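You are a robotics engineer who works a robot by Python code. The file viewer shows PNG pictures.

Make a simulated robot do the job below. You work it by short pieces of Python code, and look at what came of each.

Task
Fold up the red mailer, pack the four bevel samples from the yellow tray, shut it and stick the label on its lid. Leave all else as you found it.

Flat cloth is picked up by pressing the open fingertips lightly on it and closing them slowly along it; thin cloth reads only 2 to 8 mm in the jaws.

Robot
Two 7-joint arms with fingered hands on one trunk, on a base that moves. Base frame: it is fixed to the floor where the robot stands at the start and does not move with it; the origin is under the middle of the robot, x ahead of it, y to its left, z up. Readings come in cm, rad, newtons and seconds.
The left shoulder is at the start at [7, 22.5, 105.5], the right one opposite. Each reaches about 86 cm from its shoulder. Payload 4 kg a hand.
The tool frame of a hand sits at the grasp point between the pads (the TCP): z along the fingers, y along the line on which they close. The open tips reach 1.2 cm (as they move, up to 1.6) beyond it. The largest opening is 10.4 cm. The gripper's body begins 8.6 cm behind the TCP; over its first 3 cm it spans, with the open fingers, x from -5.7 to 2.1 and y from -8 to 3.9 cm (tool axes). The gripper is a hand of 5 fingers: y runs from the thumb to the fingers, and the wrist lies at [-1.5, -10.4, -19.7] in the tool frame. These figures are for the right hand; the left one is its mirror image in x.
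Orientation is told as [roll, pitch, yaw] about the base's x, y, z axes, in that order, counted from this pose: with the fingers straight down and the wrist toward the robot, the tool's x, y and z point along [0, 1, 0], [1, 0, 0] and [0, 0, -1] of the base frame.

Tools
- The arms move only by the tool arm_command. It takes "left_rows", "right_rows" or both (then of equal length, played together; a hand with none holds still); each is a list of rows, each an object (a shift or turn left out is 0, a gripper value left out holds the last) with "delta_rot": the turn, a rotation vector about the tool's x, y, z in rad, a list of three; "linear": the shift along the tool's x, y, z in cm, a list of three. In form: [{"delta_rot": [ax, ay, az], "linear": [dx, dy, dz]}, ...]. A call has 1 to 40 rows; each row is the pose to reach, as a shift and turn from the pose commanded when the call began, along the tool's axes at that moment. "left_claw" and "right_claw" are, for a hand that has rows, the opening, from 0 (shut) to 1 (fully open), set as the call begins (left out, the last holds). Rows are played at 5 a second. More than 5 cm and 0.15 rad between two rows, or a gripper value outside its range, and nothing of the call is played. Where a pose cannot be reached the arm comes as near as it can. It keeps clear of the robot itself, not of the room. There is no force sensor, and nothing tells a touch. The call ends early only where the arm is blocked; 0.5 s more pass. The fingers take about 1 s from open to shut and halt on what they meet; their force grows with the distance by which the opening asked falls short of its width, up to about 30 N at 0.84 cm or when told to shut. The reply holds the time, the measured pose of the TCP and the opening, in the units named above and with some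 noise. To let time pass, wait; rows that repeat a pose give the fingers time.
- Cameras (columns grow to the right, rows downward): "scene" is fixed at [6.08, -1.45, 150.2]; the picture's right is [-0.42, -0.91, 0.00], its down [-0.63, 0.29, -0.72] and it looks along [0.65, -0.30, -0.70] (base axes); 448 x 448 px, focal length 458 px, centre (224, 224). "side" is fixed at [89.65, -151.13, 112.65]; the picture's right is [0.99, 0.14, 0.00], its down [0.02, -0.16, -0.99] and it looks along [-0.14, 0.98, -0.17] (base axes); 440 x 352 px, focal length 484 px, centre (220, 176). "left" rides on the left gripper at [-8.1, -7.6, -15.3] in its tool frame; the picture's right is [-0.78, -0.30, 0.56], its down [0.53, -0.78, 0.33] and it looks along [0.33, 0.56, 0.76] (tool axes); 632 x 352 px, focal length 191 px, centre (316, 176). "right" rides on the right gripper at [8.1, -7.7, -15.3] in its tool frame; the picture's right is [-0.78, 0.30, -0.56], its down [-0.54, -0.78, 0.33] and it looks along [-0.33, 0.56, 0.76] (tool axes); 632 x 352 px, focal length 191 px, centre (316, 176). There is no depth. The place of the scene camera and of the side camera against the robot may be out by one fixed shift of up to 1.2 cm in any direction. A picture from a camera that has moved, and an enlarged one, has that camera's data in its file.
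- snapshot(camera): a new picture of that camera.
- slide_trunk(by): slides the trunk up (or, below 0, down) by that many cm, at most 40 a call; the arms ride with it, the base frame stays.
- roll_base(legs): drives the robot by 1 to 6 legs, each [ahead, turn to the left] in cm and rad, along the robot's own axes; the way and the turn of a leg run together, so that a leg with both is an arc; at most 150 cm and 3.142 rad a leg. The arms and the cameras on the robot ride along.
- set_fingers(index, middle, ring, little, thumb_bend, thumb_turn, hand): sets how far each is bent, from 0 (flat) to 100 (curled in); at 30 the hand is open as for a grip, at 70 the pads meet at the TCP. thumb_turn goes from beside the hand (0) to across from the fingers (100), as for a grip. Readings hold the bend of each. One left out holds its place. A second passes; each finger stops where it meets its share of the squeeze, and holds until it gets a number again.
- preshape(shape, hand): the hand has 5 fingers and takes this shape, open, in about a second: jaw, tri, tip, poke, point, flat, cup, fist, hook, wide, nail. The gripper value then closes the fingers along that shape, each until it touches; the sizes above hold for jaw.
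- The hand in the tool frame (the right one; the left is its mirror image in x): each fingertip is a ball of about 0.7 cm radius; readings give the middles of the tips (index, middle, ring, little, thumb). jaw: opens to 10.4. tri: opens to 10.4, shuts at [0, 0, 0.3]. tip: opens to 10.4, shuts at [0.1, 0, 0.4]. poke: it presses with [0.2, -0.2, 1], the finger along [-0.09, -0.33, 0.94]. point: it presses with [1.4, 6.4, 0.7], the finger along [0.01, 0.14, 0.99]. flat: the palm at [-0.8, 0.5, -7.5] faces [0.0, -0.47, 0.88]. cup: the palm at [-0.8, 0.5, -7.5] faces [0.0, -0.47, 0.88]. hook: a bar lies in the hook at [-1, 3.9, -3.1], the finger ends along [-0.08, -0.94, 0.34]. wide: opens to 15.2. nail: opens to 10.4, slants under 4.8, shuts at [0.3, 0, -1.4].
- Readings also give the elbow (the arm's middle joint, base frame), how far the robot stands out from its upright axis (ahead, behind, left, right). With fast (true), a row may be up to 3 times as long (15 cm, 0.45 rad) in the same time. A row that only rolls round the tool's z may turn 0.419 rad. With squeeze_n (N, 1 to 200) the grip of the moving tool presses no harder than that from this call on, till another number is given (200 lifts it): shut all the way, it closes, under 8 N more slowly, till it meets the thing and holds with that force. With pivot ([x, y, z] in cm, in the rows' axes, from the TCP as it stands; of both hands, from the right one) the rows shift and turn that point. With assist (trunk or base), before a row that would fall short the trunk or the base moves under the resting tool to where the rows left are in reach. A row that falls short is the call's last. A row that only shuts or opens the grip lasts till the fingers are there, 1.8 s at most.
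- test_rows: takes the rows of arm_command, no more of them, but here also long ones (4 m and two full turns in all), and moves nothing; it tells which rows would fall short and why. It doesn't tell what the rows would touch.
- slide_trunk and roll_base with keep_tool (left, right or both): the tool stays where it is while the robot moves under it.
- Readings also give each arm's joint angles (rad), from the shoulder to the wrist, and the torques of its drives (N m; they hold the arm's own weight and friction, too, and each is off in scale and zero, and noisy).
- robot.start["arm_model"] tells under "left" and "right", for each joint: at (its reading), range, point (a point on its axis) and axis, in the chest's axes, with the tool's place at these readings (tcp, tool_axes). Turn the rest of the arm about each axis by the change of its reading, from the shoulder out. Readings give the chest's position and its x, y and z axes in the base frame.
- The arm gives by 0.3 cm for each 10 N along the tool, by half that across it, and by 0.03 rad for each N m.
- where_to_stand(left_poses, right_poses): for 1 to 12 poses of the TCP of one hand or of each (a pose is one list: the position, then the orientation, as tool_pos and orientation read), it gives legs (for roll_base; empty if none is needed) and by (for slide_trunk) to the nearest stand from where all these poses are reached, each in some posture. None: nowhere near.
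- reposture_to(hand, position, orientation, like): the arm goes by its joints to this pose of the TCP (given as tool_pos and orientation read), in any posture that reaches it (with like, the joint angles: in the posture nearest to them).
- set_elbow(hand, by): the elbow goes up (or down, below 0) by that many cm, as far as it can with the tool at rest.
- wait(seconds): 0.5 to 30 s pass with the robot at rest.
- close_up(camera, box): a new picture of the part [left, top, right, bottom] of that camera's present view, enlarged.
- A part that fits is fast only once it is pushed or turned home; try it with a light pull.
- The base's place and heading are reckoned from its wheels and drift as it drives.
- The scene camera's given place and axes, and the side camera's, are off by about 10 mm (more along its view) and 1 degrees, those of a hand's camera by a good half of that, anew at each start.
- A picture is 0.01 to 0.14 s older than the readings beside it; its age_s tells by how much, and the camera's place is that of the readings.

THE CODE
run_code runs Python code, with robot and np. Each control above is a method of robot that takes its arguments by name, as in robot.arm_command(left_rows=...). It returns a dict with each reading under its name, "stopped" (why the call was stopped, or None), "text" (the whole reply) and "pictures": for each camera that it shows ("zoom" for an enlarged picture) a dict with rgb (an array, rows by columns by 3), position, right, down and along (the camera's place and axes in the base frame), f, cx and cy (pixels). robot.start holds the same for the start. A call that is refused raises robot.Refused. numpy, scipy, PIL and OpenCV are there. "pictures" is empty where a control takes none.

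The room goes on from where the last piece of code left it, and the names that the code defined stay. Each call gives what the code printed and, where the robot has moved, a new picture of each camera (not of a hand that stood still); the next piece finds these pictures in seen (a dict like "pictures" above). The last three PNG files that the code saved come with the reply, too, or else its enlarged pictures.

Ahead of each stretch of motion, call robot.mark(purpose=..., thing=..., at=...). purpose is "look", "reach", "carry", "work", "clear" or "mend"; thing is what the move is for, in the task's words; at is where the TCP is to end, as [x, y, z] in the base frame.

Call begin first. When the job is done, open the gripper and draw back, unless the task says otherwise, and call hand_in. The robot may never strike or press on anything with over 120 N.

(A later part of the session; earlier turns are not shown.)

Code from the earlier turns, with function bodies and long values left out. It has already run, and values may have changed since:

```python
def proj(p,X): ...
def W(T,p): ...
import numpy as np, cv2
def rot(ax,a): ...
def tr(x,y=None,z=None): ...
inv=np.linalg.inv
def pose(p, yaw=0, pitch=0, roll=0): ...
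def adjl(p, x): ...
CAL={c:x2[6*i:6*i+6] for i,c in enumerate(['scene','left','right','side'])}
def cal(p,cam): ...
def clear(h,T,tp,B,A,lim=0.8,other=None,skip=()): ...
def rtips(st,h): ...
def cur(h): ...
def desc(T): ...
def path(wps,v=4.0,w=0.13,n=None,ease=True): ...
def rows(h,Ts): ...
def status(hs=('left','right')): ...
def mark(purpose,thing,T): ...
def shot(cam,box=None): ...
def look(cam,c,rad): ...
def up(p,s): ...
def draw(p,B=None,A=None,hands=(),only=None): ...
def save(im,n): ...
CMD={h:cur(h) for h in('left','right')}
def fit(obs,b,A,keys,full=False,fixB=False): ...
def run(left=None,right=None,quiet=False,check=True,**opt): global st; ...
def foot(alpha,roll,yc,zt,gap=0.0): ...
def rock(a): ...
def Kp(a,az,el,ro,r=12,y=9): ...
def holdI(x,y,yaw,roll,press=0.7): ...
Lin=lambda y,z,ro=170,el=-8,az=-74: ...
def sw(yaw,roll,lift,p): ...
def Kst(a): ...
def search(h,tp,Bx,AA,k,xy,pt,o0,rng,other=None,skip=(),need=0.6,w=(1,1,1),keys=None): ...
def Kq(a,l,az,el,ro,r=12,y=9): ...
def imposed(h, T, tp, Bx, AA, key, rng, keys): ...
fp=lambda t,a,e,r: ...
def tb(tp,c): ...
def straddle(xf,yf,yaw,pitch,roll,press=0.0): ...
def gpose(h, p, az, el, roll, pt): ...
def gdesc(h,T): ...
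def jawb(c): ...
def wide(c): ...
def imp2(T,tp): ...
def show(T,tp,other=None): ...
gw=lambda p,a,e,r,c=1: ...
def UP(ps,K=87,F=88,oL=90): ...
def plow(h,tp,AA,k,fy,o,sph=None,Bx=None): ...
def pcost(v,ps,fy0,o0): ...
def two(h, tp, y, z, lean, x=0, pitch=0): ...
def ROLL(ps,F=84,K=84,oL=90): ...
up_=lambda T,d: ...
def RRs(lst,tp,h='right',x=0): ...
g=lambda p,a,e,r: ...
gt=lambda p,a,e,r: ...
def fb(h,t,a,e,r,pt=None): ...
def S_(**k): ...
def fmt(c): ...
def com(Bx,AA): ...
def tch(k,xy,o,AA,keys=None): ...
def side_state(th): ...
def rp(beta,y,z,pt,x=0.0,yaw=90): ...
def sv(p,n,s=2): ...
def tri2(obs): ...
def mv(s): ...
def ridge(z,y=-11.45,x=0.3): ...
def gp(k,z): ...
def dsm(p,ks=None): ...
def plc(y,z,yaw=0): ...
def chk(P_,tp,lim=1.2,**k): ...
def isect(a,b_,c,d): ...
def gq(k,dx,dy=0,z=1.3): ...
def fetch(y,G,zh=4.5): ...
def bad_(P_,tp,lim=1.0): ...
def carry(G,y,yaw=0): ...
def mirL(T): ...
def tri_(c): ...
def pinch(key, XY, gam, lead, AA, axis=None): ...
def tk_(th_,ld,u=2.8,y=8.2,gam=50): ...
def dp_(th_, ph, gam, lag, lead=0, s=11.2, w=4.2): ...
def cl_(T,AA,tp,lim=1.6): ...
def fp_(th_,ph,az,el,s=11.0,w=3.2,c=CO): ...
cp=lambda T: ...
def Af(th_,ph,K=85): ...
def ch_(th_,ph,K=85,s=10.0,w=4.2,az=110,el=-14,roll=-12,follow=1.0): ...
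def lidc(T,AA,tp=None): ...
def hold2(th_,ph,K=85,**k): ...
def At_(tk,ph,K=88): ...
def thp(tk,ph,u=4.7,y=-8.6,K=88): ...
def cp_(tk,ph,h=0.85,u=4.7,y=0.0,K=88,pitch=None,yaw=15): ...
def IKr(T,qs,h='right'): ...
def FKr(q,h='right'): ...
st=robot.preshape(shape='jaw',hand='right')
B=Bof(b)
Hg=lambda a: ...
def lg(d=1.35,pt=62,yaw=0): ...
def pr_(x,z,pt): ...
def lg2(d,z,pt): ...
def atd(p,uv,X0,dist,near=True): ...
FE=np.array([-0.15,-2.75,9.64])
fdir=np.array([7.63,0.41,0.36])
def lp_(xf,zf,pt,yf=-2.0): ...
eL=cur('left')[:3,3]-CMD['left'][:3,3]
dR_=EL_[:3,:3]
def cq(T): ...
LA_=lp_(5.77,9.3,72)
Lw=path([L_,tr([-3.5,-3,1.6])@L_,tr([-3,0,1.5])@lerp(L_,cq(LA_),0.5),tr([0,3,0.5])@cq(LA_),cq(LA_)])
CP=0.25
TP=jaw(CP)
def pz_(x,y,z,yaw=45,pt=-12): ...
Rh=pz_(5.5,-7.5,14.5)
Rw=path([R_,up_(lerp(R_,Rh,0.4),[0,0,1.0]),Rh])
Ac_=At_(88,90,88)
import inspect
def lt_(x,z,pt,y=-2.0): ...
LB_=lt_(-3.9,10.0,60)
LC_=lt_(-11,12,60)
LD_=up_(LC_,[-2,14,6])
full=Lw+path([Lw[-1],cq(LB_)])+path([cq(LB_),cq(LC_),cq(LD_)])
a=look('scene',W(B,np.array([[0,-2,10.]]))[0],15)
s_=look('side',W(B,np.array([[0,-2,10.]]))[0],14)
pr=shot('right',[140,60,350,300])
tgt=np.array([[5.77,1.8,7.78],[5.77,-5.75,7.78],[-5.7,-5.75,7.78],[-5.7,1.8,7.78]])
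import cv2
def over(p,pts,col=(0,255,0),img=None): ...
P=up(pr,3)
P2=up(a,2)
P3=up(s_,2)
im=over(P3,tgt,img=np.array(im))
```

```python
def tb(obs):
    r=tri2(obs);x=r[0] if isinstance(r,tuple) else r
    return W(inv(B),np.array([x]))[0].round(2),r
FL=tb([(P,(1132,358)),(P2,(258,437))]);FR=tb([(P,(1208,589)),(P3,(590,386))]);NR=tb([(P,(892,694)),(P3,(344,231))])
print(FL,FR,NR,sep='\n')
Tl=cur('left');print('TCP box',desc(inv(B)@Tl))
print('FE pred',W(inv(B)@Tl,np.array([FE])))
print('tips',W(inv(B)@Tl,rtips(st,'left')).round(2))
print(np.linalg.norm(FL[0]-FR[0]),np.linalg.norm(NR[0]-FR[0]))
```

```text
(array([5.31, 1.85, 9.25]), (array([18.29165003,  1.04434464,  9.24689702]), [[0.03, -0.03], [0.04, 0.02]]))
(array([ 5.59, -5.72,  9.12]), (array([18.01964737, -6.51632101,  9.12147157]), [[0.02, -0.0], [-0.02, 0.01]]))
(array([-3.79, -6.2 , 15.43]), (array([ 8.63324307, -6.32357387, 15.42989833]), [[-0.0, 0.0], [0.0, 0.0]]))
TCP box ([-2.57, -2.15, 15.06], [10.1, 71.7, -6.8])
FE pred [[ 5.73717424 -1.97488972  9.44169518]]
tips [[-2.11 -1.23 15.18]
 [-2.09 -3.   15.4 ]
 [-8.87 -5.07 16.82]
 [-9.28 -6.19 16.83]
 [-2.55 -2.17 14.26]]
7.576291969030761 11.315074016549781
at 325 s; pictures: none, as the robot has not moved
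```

```python
mid=(FL[0]+FR[0])/2
Cb=inv(B)@CMD['left'];Mb=inv(B)@Tl
def adj(x,z,dp):
    # measured TCP to box (x,.,z); yaw corrected about the far edge; pitched down by dp
    G=tr(np.array([5.77,-1.97,mid[2]]))@rot('z',-2.4)@tr(-mid)
    M=G@Mb;G2=tr(np.array([x,M[1,3],z]))@rot('y',dp)@tr(-M[:3,3])
    return B@G2@G@Cb, B@G2@M
w1=adj(-2.25,13.7,0);w2=adj(-3.4,12.0,4);w3=adj(-3.95,9.95,8)
for w in(w1,w2,w3):print(desc(inv(B)@w[1]),fmt(clear('left',w[1],tri_(0),B,Ac_,1.5)))
R1=pz_(4.0,-2.0,10.3);R2=pz_(4.0,-2.0,8.3)
for R in(R1,R2):
    print(desc(inv(B)@R),W(inv(B)@R,TP).round(1).tolist(),fmt(clear('right',R,TP,B,Ac_,3,other=('left',w3[1],tri_(0)))))
Ld=path([CMD['left'],w1[0],w2[0],w3[0]],v=1.0)
Rd=path([CMD['right'],pz_(4.6,-4.5,13.0),R1],n=len(Ld))
for l,r in zip(Ld,Rd):print(desc(inv(B)@l),desc(inv(B)@r)[0],fmt(clear('right',r,TP,B,Ac_,2.5,other=('left',l,tri_(0)))))
```

```text
([-2.25, -1.85, 13.7], [7.7, 71.7, -6.8]) {}
([-3.4, -1.85, 12.0], [6.4, 67.7, -5.4]) {}
([-3.95, -1.85, 9.95], [5.5, 63.7, -4.4]) {'F': ('thumb1', 0.56), 'lid': ('thumb1', 0.2), 'tuck': ('thumb1', 0.31)}
([1.91, -2.65, 11.06], [46.0, -12.0, 4.9]) [[2.8, -0.9, 10.3], [4.0, -2.1, 10.2], [5.3, -3.1, 10.4], [6.6, -4.0, 11.6], [0.4, -4.2, 11.2]] {'K': ('ring1', 2.72), 'lid': ('middle2', 1.6), 'hand': ('thumb2', 2.55)}
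([1.91, -2.65, 9.06], [46.0, -12.0, 4.9]) [[2.8, -0.9, 8.3], [4.0, -2.1, 8.2], [5.3, -3.1, 8.4], [6.6, -4.0, 9.6], [0.4, -4.2, 9.2]] {'K': ('ring1', 1.08), 'lid': ('middle2', -0.4), 'hand': ('thumb1', 2.25)}
([-2.23, -2.18, 14.44], [7.5, 70.9, -5.0]) [3.26, -7.66, 15.1] {}
([-2.09, -2.03, 13.75], [6.3, 70.8, -4.9]) [3.0, -6.85, 14.76] {}
([-2.28, -1.97, 12.95], [5.6, 69.8, -4.8]) [2.73, -5.92, 14.27] {}
([-2.85, -1.98, 12.32], [5.2, 68.1, -4.3]) [2.49, -5.05, 13.69] {}
([-3.3, -1.99, 11.61], [4.9, 66.4, -3.8]) [2.28, -4.24, 13.0] {}
([-3.58, -1.99, 10.81], [4.6, 64.8, -3.5]) [2.1, -3.51, 12.22] {}
([-3.75, -1.99, 10.11], [4.4, 63.4, -3.3]) [1.98, -2.95, 11.51] {'lid': ('middle2', 2.04)}
([-3.82, -1.99, 9.69], [4.3, 62.7, -3.1]) [1.91, -2.65, 11.06] {'lid': ('middle2', 1.6), 'hand': ('thumb2', 2.43)}
at 325 s; pictures: none, as the robot has not moved
```

```python
w3=adj(-3.92,10.2,8)
Ld=path([CMD['left'],w1[0],w2[0],w3[0]],v=1.0)
Rd=path([CMD['right'],pz_(4.6,-4.5,13.0),R1],n=len(Ld))
mark('carry','label',w3[1])
ok=run(left=Ld,right=Rd)
def views(rb=[170,40,420,300]):
    global P,P2,P3
    c=W(B,np.array([[0,-2,9.]]))[0]
    P=up(shot('right',rb),2);P2=up(look('scene',c,14),2);P3=up(look('side',c,12),2)
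    for p,n in((P,'a'),(P2,'b'),(P3,'c')):
        im=draw(p,B,Ac_,only=['lid']);save(over(p,tgt,img=np.array(im)),n+'.png')
views()
```

```text
t 326.9
left ([8.9, -2.05, 10.14], [1.2, 63.6, -4.5]) err [-0.05  0.08  0.2 ] [-0.6 -0.9 -0.2] open 0.0 [70.0, 71.0, 100.0, 100.0, 70.0, 100.0] 
   q [0.147, 0.213, -1.072, 1.957, 1.742, 1.044, -1.731] tau [5.09, -3.18, 1.76, 6.39, -0.83, -0.24, -0.05] elb [-27.  27.   3.] 
   tips [[9.36, -2.87, 10.25], [9.54, -1.19, 10.39], [2.86, 0.92, 12.61], [2.43, 2.04, 12.61], [8.75, -2.04, 9.41]]
right ([14.54, -3.26, 11.19], [41.8, -11.6, 4.8]) err [-0.03 -0.06  0.12] [ 0.2 -0.3 -0. ] open 2.7 [60.0, 60.0, 59.0, 60.0, 59.0, 100.0] 
   q [1.449, 0.536, -1.499, 1.676, 1.339, -1.159, 0.489] tau [17.69, 1.45, 7.62, 1.76, -0.04, 0.61, 0.01] elb [ -3. -37.  32.] 
   tips [[15.56, -1.48, 10.52], [16.61, -2.79, 10.29], [17.86, -4.03, 10.42], [19.19, -4.89, 11.55], [12.84, -4.68, 11.33]]
Traceback (most recent call last):
  File "code229", line 12, in <module>
    views()
    ~~~~~^^
  File "code229", line 9, in views
    P=up(shot('right',rb),2);P2=up(look('scene',c,14),2);P3=up(look('side',c,12),2)
         ~~~~^^^^^^^^^^^^
  File "code16", line 44, in cal
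    q=adjl(p,CAL[cam])
  File "code16", line 11, in adjl
    return adj(p,np.concatenate([A@x[:3],A@x[3:]]))
TypeError: adj() missing 1 required positional argument: 'dp'
at 327 s; pictures: scene, right, left, side, 1019_zoom.png
```

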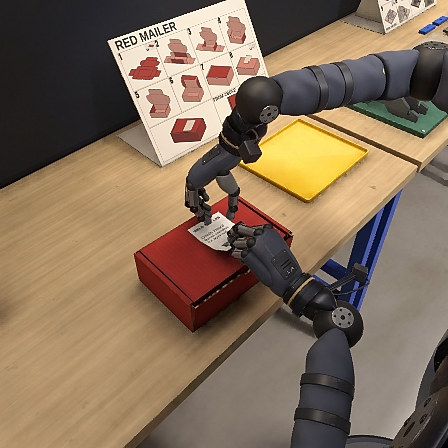

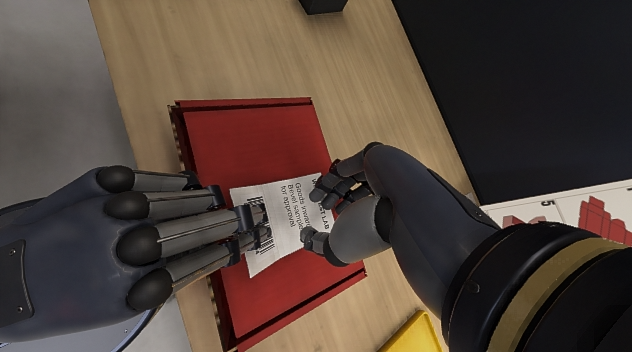

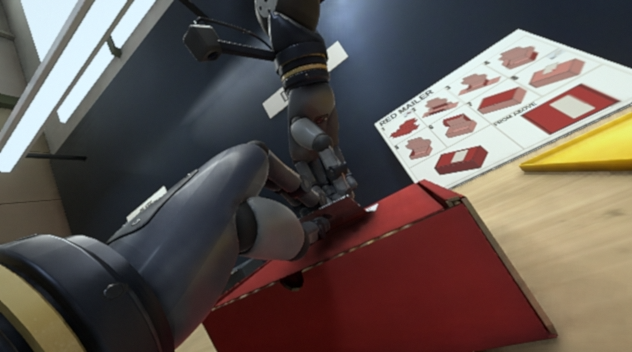

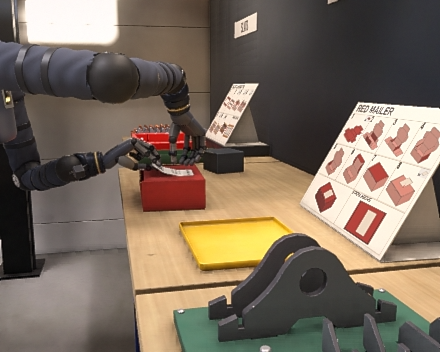

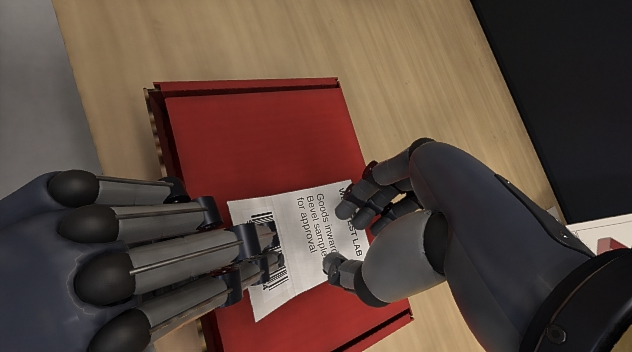

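```python
import dis
ladj=adj
print(CAL)
dis.dis(adjl);dis.dis(cal)
print({k:(v if k!='rgb' else None) for k,v in a.items()})
print({k:(v if k!='rgb' else None) for k,v in seen['scene'].items()})
```

```text
{'scene': array([ 0.23907169,  0.60307367,  0.11188099, -0.00571612,  0.01049084,
        0.01428412]), 'left': array([-0.31555589, -0.33325795,  0.55026052,  0.01364611,  0.00358534,
       -0.00698821]), 'right': array([ 0.22131301, -0.16264099, -0.22120893,  0.01411964, -0.00455086,
        0.00026595]), 'side': array([-0.34383359, -0.31759713,  0.71457698, -0.01981834, -0.00571012,
       -0.00436038])}
  9           RESUME                   0

 10           LOAD_GLOBAL              0 (np)
              LOAD_ATTR                3 (array + NULL|self)
              LOAD_FAST                0 (p)
              LOAD_CONST               1 ('right')
              BINARY_SUBSCR
              LOAD_FAST                0 (p)
              LOAD_CONST               2 ('down')
              BINARY_SUBSCR
              LOAD_FAST                0 (p)
              LOAD_CONST               3 ('along')
              BINARY_SUBSCR
              BUILD_LIST               3
              CALL                     1
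              LOAD_ATTR                4 (T)
              STORE_FAST               2 (A)

 11           LOAD_GLOBAL              7 (adj + NULL)
              LOAD_FAST                0 (p)
              LOAD_GLOBAL              0 (np)
              LOAD_ATTR                9 (concatenate + NULL|self)
              LOAD_FAST_LOAD_FAST     33 (A, x)
              LOAD_CONST               0 (None)
              LOAD_CONST               4 (3)
              BINARY_SLICE
              BINARY_OP                4 (@)
              LOAD_FAST_LOAD_FAST     33 (A, x)
              LOAD_CONST               4 (3)
              LOAD_CONST               0 (None)
              BINARY_SLICE
              BINARY_OP                4 (@)
              BUILD_LIST               2
              CALL                     1
              CALL                     2
              RETURN_VALUE
 43           RESUME                   0

 44           LOAD_GLOBAL              1 (adjl + NULL)
              LOAD_FAST                0 (p)
              LOAD_GLOBAL              2 (CAL)
              LOAD_FAST                1 (cam)
              BINARY_SUBSCR
              CALL                     2
              STORE_FAST               2 (q)

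 45           LOAD_FAST                1 (cam)
              LOAD_CONST               1 (('scene', 'side'))
              CONTAINS_OP              0
              POP_JUMP_IF_FALSE       16 (to L1)
              LOAD_GLOBAL              5 (movecam + NULL)
              LOAD_FAST                2 (q)
              LOAD_GLOBAL              6 (Gi)
              CALL                     2
              RETURN_VALUE
      L1:     LOAD_FAST                2 (q)
              RETURN_VALUE
{'position': array([-26.96296341,  39.80498157,  67.91456459]), 'right': array([-0.73110663, -0.68227761, -0.00292082]), 'down': array([-0.47573415,  0.51284471, -0.71469239]), 'along': array([ 0.48910617, -0.52114845, -0.69951219]), 'f': 1223.4, 'cx': 224.5, 'cy': 211.2, 'age_s': 0.03, 'rgb': None}
{'position': array([  6.08,  -1.45, 150.2 ]), 'right': array([-0.4153, -0.9097,  0.    ]), 'down': array([-0.6326,  0.2888, -0.7187]), 'along': array([ 0.6538, -0.2985, -0.6954]), 'f': 457.7, 'cx': 224.0, 'cy': 224.0, 'age_s': 0.048, 'rgb': None}
at 327 s; pictures: none, as the robot has not moved
```

```python
from scipy.spatial.transform import Rotation as Rot_
def adj(p,x):
    q=dict(p);Rm=Rot_.from_rotvec(x[3:]).as_matrix()
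    q['position']=np.array(p['position'])+x[:3]
    for k in('right','down','along'):q[k]=Rm@np.array(p[k])
    return q
t_=cal(seen['scene'],'scene')
print([np.abs(t_[k]-a[k]).max() for k in('position','right','down','along')])
views()
```

```text
[np.float64(82.04420431880284), np.float64(0.2999167222218023), np.float64(0.20933590718344763), np.float64(0.21479721630134951)]
at 327 s; pictures: a.png, b.png, c.png
```

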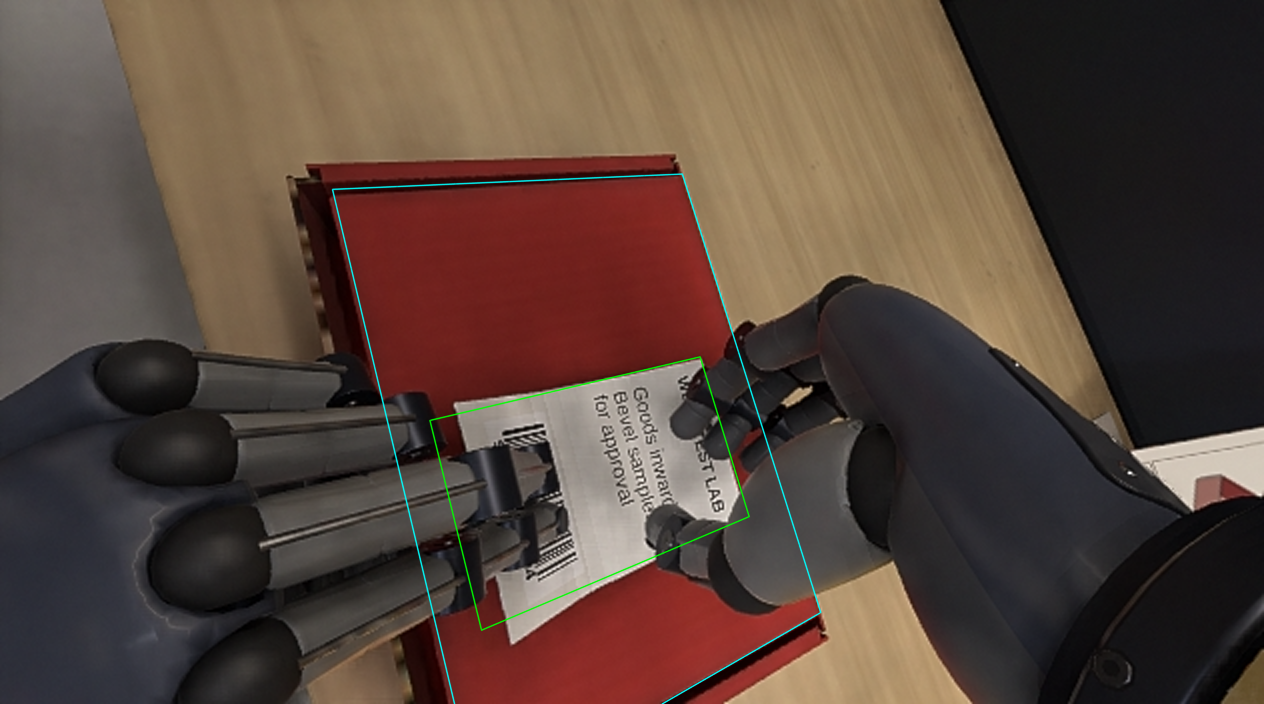

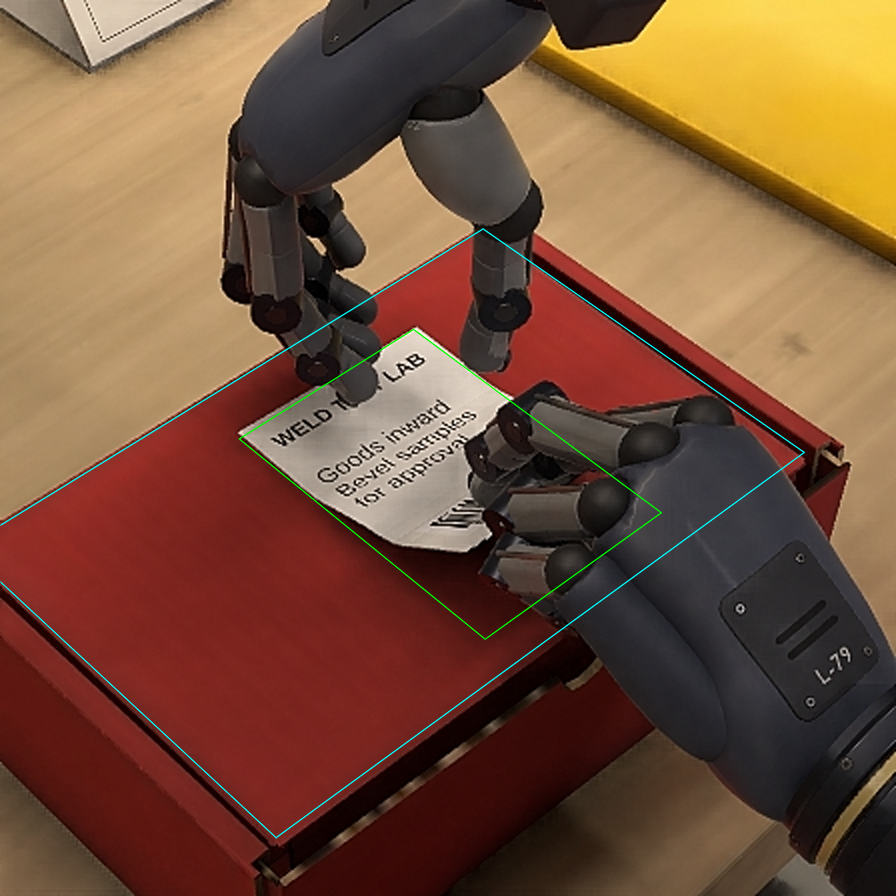

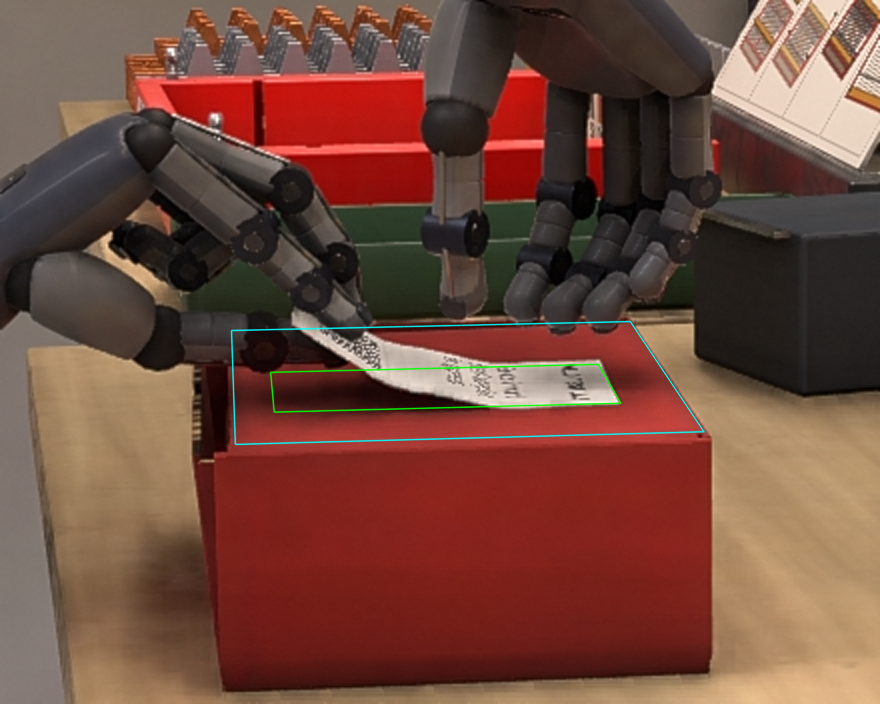

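```python
C=CMD['left']
o1=up_(C,[-0.15,0,0.1]);o2=up_(C,[-3.6,0.3,0.5]);o3=up_(C,[-4.2,5,3.0])
o4=pose([9,26,18],-5,60,0)
Lo=[o1]+path([o1,o2,o3,o4],v=3.5)
print(len(Lo),robot.test_rows(left_rows=rows('left',Lo))['text'])
for l in Lo:print(desc(inv(B)@l),fmt(clear('left',l,tri_(0.1),B,Ac_,2.0,other=('right',R2,TP))))
print(st['right']['torques'] if 'right' in st else list(st.keys()))
```

```text
12 every row is in reach
left fingertips at the last pose, as now bent (base frame): [[46.0, -1.2, 100.1], [45.6, 0.5, 100.3], [38.8, 0.2, 102.8], [38.0, 1.2, 102.9], [45.1, -0.5, 99.3]]
([-3.94, -1.99, 10.04], [4.3, 62.7, -3.1]) {'F': ('thumb1', 0.26), 'lid': ('thumb1', -0.17), 'tuck': ('thumb1', -0.07), 'hand': ('index2', 1.89)}
([-5.63, -2.02, 10.11], [4.3, 62.7, -3.1]) {'F': ('thumb1', 0.04), 'lid': ('thumb2', 0.06), 'tuck': ('thumb2', 0.06)}
([-7.58, -0.85, 10.98], [4.3, 62.7, -3.1]) {'F': ('thumb2', 1.09), 'lid': ('thumb2', 1.3), 'tuck': ('thumb2', 1.3)}
([-7.91, 2.12, 12.57], [4.3, 62.7, -3.1]) {}
([-8.11, 5.29, 13.73], [4.2, 62.6, -3.1]) {}
([-8.15, 8.51, 14.79], [3.9, 62.5, -2.9]) {}
([-8.03, 11.75, 15.76], [3.3, 62.2, -2.5]) {}
([-7.75, 15.02, 16.6], [2.6, 61.8, -2.1]) {}
([-7.32, 18.31, 17.28], [1.7, 61.4, -1.5]) {}
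([-6.75, 21.61, 17.74], [0.6, 60.8, -0.9]) {}
([-6.15, 24.42, 17.96], [-0.3, 60.3, -0.3]) {}
([-5.75, 26.07, 18.0], [-0.9, 60.0, -0.0]) {}
['stopped', 'text', 'time_s', 'left_tool_pos', 'left_orientation', 'left_opening', 'left_shape', 'left_bend', 'left_fingertips', 'left_joint angles', 'left_joint torques', 'left_elbow', 'right_tool_pos', 'right_orientation', 'right_opening', 'right_shape', 'right_bend', 'right_fingertips', 'right_joint angles', 'right_joint torques', 'right_elbow', "left joints allow a turn about the tool's z of", "right joints allow a turn about the tool's z of", 'trunk travel left (down, up)', 'robot x, y, heading', 'stands out', 'chest position', 'chest axes', 'pictures']
at 327 s; pictures: scene, side
```

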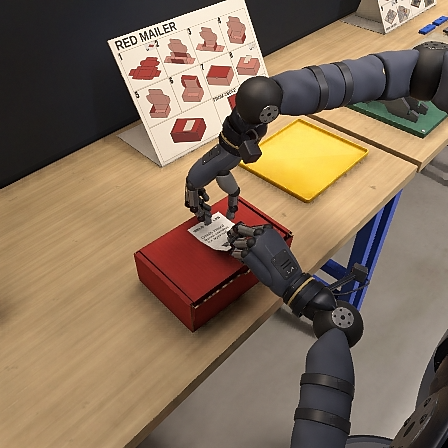

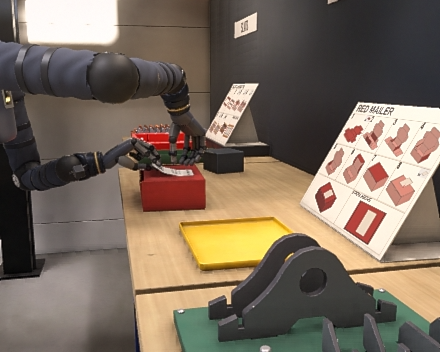

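```python
R2=pz_(4.0,-2.0,8.1)
mark('work','label',R2)
ok=run(right=[pz_(4.0,-2.0,9.3),pz_(4.0,-2.0,8.6),pz_(4.0,-2.0,8.25),R2])
if ok:
    o1=up_(C,[-0.1,0,0.35]);o2=up_(C,[-3.6,0.2,0.9]);o3=up_(C,[-4.2,5,3.2])
    Lo=[o1]+path([o1,o2,o3,o4],v=3.5)
    mark('clear','label',up_(C,[-4.2,5,3.2]))
    ok=run(left=[o1,up_(C,[-0.8,0,0.55]),up_(C,[-2.2,0,0.75]),up_(C,[-3.6,0.6,1.1]),up_(C,[-4.1,2.6,2.2]),o3],left_claw=0.1)
views()
```

```text
t 328.1
right ([14.6, -3.13, 9.27], [41.7, -11.4, 4.8]) err [0.02 0.07 0.4 ] [ 0.3 -0.5 -0.2] open 2.7 [61.0, 62.0, 60.0, 60.0, 59.0, 100.0] 
   q [1.412, 0.532, -1.511, 1.667, 1.302, -1.126, 0.487] tau [15.74, 1.33, 5.77, 1.86, 0.06, 0.21, -0.04] elb [ -3. -37.  31.] 
   tips [[15.5, -1.49, 8.55], [16.6, -2.85, 8.48], [17.94, -3.85, 8.59], [19.24, -4.77, 9.64], [13.07, -4.55, 9.51]]
t 329.8
left ([4.98, 3.26, 13.14], [1.2, 63.7, -4.5]) err [-0.13  0.09 -0.  ] [-0.6 -1.  -0.1] open 1.23 [65.0, 66.0, 95.0, 96.0, 65.0, 100.0] 
   q [0.049, 0.374, -1.042, 2.215, 1.785, 1.052, -1.813] tau [3.38, 0.09, 1.75, 6.03, -0.97, -0.35, 0.03] elb [-31.  32.   4.] 
   tips [[5.81, 2.4, 14.17], [5.96, 4.12, 13.96], [-0.21, 6.03, 14.89], [-0.76, 7.25, 14.99], [4.56, 3.14, 11.57]]
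at 330 s; pictures: scene, right, left, side, a.png, b.png, c.png
```

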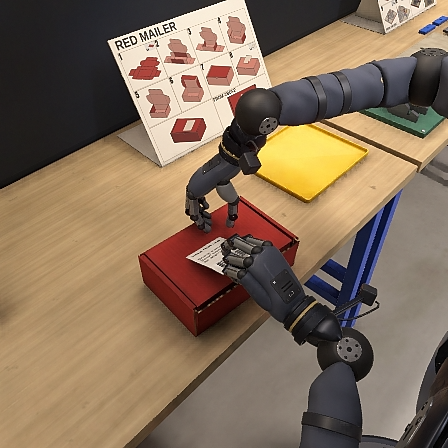

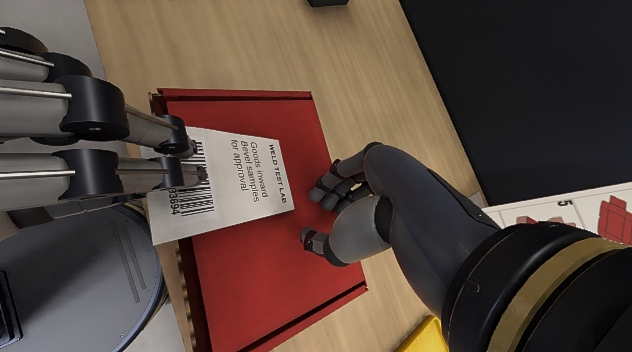

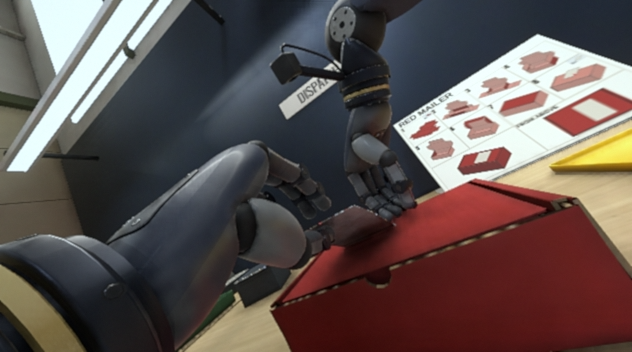

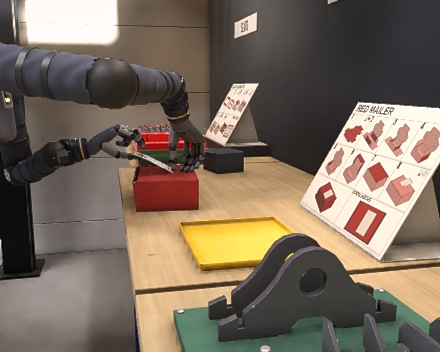

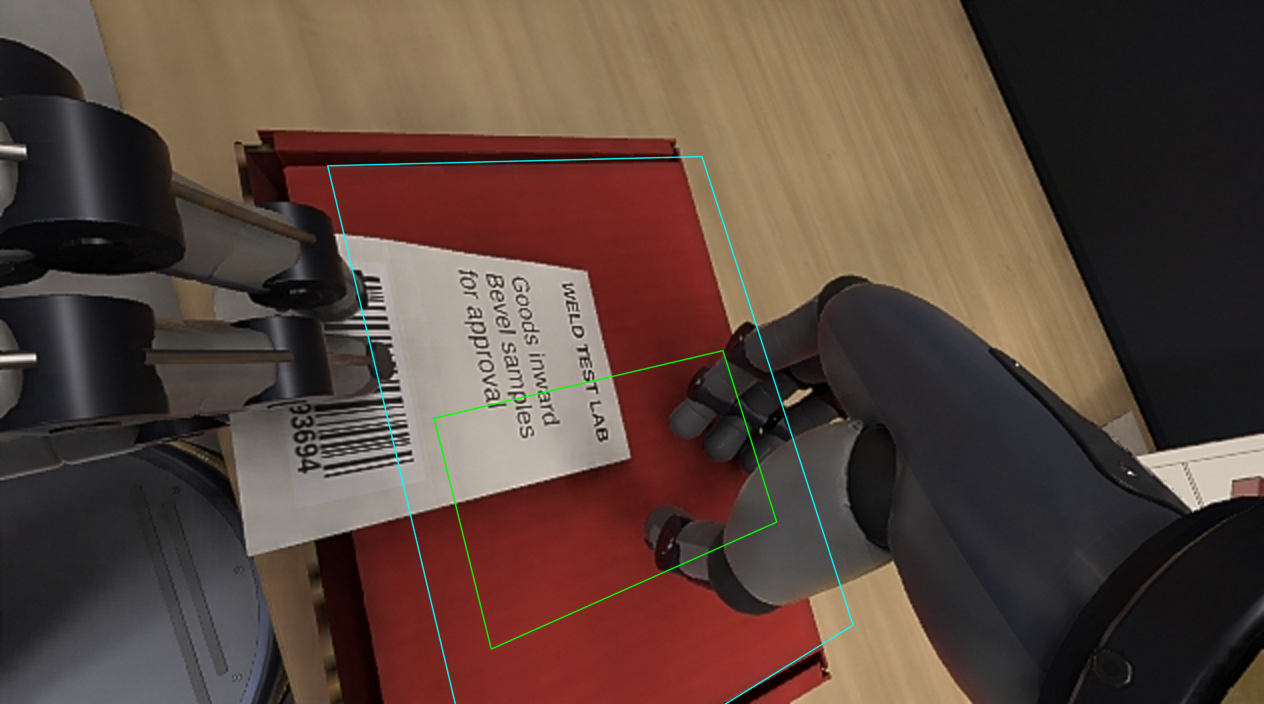

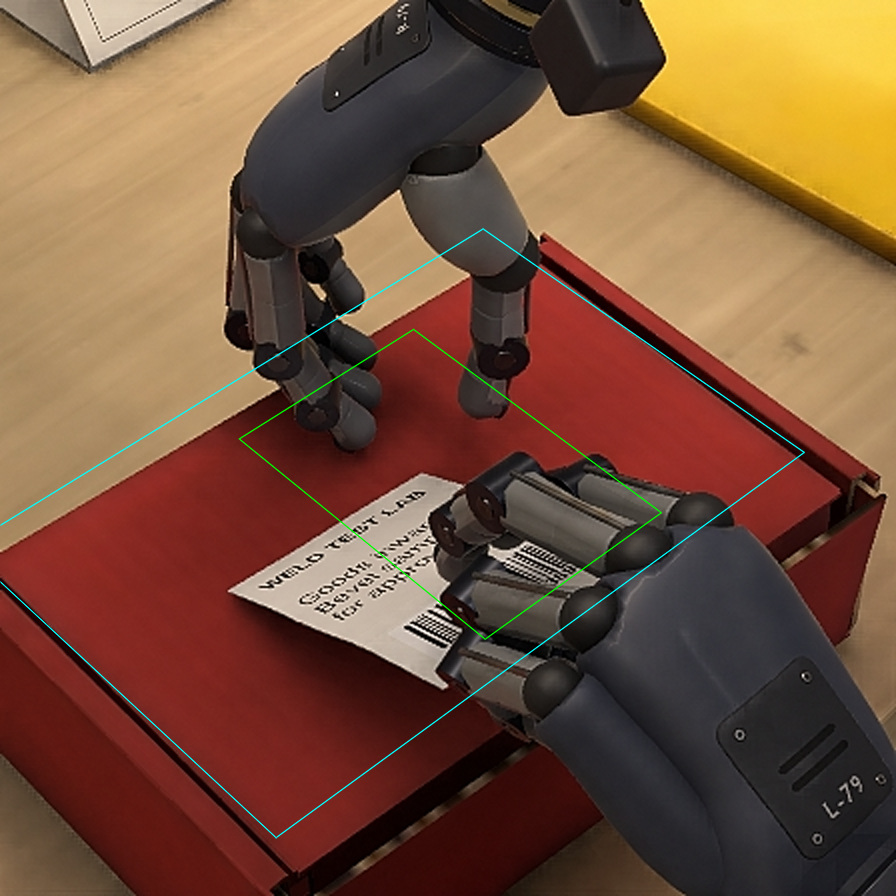

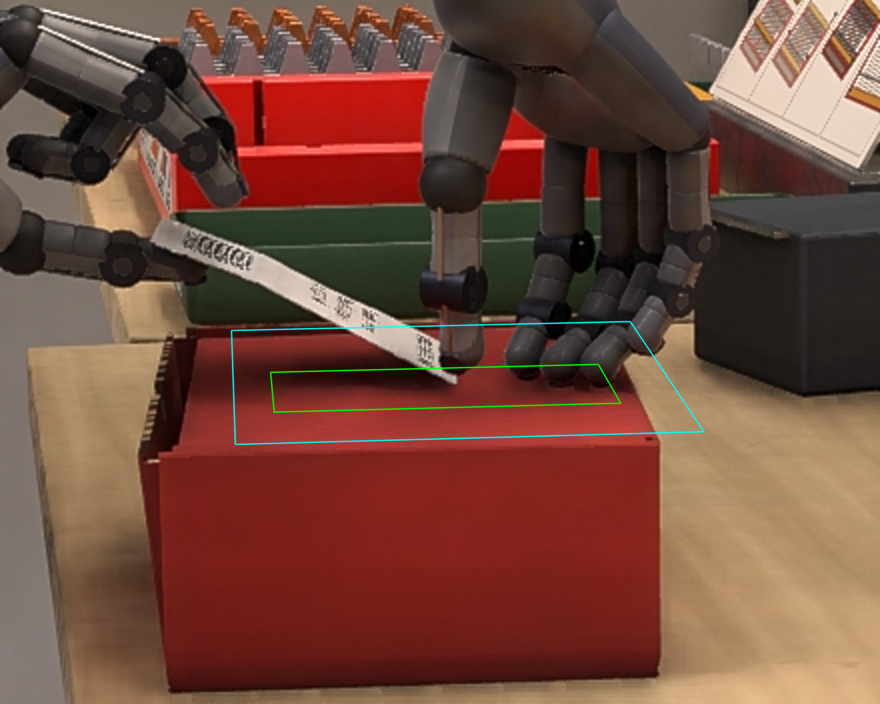

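```python
status()
tt=np.array([4.56,3.14,11.57])
z1=up(look('side',tt+[2,0,0],6),2);save(z1['rgb'],'a.png')
z2=up(shot('left',[270,160,430,280]),2);save(z2['rgb'],'b.png')
z3=up(look('scene',W(B,np.array([[-1,0,6.]]))[0],18),2);save(draw(z3,B,Ac_),'c.png')
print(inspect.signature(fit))
print(st['text'])
```

```text
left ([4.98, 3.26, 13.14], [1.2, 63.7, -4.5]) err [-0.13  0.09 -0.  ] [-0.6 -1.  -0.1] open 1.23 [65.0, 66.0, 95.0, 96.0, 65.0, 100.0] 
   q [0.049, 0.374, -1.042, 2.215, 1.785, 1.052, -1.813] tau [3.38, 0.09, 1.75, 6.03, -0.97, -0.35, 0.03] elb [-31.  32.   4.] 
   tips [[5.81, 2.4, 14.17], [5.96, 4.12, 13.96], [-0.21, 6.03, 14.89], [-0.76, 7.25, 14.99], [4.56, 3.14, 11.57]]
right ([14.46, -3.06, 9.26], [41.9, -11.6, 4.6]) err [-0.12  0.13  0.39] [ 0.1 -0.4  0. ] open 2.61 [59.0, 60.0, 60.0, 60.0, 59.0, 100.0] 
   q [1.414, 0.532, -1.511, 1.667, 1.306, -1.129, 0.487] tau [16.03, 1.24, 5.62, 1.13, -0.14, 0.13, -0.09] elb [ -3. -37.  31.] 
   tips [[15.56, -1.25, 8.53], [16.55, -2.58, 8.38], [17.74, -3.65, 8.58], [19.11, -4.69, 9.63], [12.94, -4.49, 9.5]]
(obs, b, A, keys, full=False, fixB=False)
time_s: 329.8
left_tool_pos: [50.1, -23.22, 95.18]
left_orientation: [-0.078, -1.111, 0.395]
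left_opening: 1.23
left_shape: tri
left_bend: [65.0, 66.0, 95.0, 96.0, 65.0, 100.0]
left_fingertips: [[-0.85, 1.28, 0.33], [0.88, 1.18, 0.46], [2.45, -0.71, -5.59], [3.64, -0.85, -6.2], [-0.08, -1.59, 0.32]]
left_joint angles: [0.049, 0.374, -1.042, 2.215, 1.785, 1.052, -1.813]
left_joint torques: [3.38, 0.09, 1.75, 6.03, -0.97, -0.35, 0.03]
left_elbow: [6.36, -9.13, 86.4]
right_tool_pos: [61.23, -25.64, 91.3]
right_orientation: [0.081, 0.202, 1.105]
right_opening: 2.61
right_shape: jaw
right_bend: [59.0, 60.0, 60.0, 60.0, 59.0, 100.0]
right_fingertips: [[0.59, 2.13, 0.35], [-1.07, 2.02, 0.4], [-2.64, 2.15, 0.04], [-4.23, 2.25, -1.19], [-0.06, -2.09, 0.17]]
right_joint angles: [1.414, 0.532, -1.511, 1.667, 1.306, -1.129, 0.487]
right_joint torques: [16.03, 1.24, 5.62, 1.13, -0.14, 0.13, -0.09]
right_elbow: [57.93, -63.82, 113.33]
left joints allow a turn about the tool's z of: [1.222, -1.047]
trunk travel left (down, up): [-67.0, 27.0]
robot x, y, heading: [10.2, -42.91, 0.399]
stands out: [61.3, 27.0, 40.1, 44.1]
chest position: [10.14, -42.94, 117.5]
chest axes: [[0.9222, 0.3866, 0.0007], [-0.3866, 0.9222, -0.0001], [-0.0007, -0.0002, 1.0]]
at 330 s; pictures: a.png, b.png, c.png
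```

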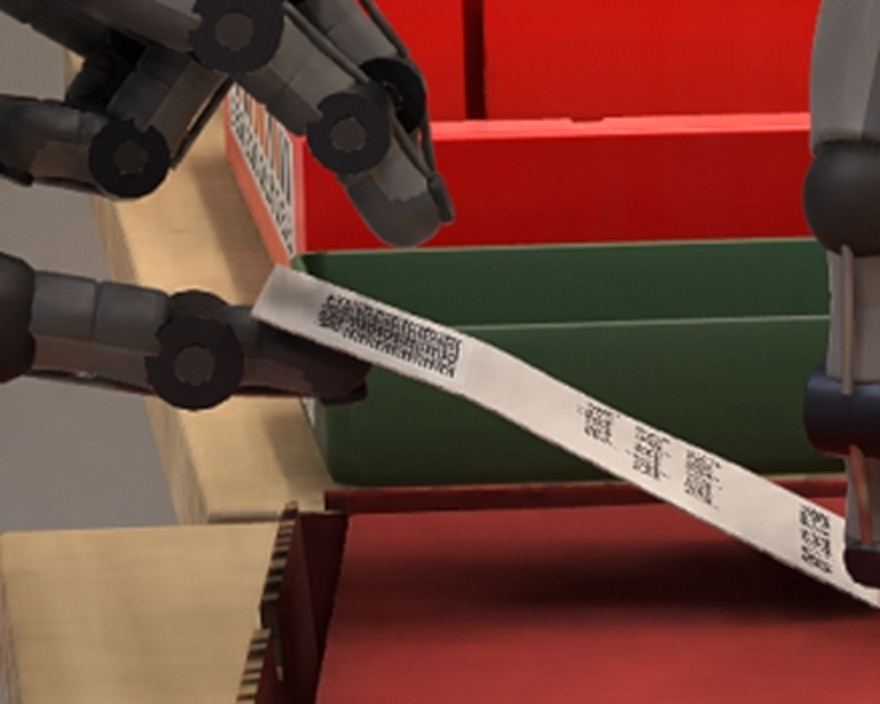

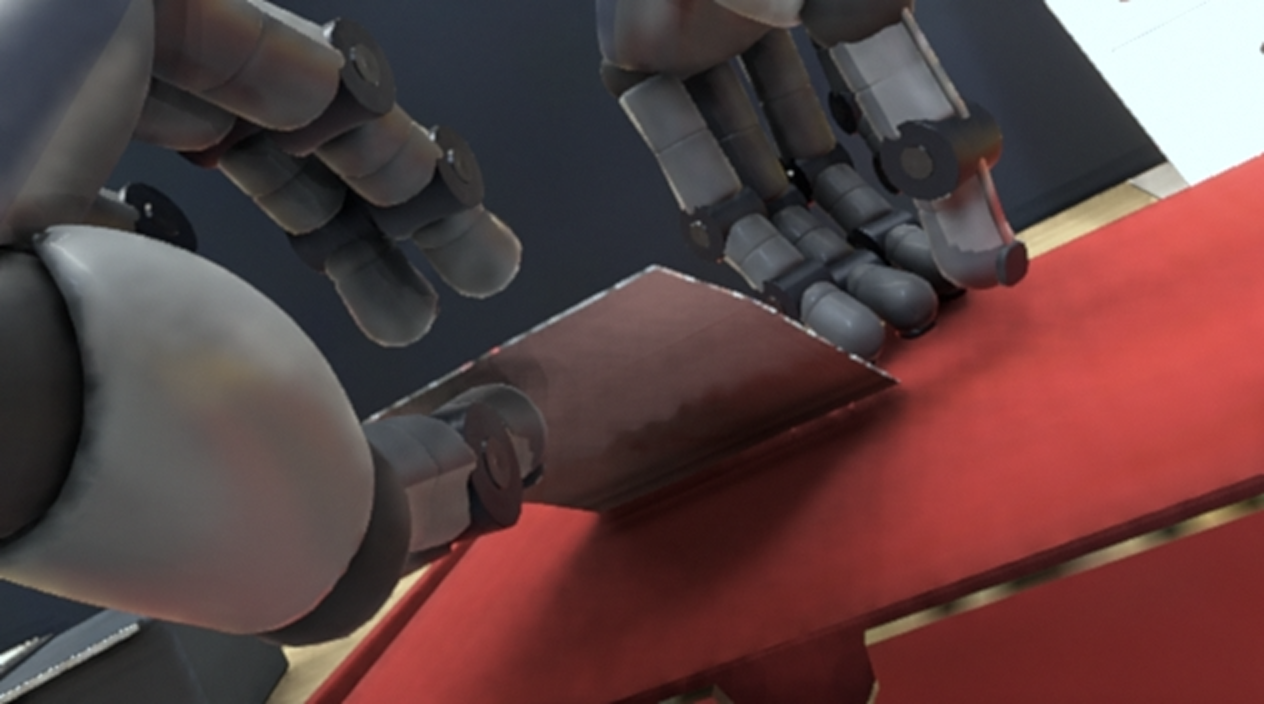

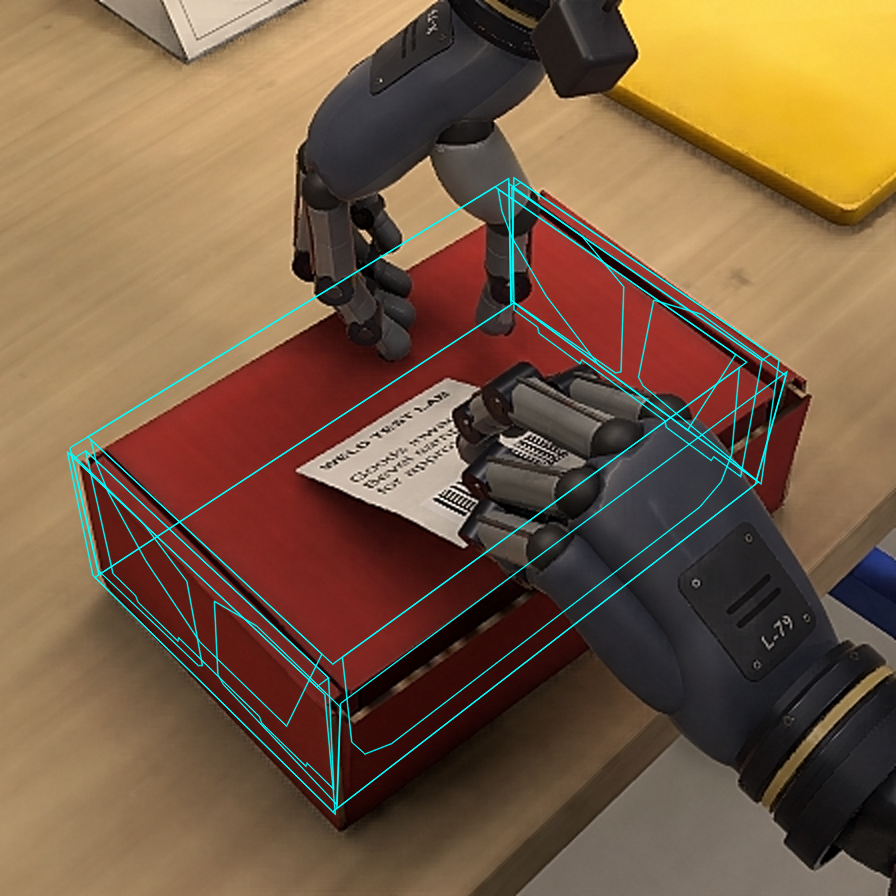

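```python
from scipy.optimize import least_squares
# lid corners as drawn with the old pose, matched to their old pixels, then refit to the new pixels
c=W(B,np.array([[0,-2,9.]]))[0]
save(up(z3,2)['rgb'][300:1750,100:1750],'a.png')
pr=up(shot('right'),3);save(pr['rgb'],'b.png')
FL=tb([(P,(587,271)),(P2,(228,591))]);FR=tb([(P,(630,458)),(P2,(422,473)),(P3,(457,382))]);NR=tb([(P,(248,555)),(z1,(253,315))])
print(FL,FR,NR,sep='\n')
Tl=cur('left')
for n,v in(('FL',FL),('FR',FR),('NR',NR)):print(n,W(inv(Tl)@B,np.array([v[0]])).round(2))
print('before',W(inv(Mb),np.array([[5.31,1.85,9.25],[5.59,-5.72,9.12],[-3.79,-6.2,15.43]])).round(2))
```

```text
(array([0.91, 6.17, 7.76]), (array([14.21396514,  5.67371424,  7.76110718]), [[0.06, -0.04], [0.06, 0.04]]))
(array([ 0.53, -1.41,  7.83]), (array([13.28630206, -1.85687536,  7.82527806]), [[0.12, -0.03], [0.03, 0.04], [-0.07, 0.01]]))
(array([-9.63, -0.8 , 12.82]), (array([ 3.19623972, -0.52002587, 12.81821103]), [[0.05, -0.01], [-0.04, -0.01]]))
FL [[ 3.05 -0.7  10.49]]
FR [[-4.51 -1.12 10.08]]
NR [[-3.84 -1.11 -1.23]]
before [[ 3.7  -2.85  9.48]
 [-3.86 -3.31  9.42]
 [-3.98 -0.25 -1.48]]
at 330 s; pictures: a.png, b.png
```

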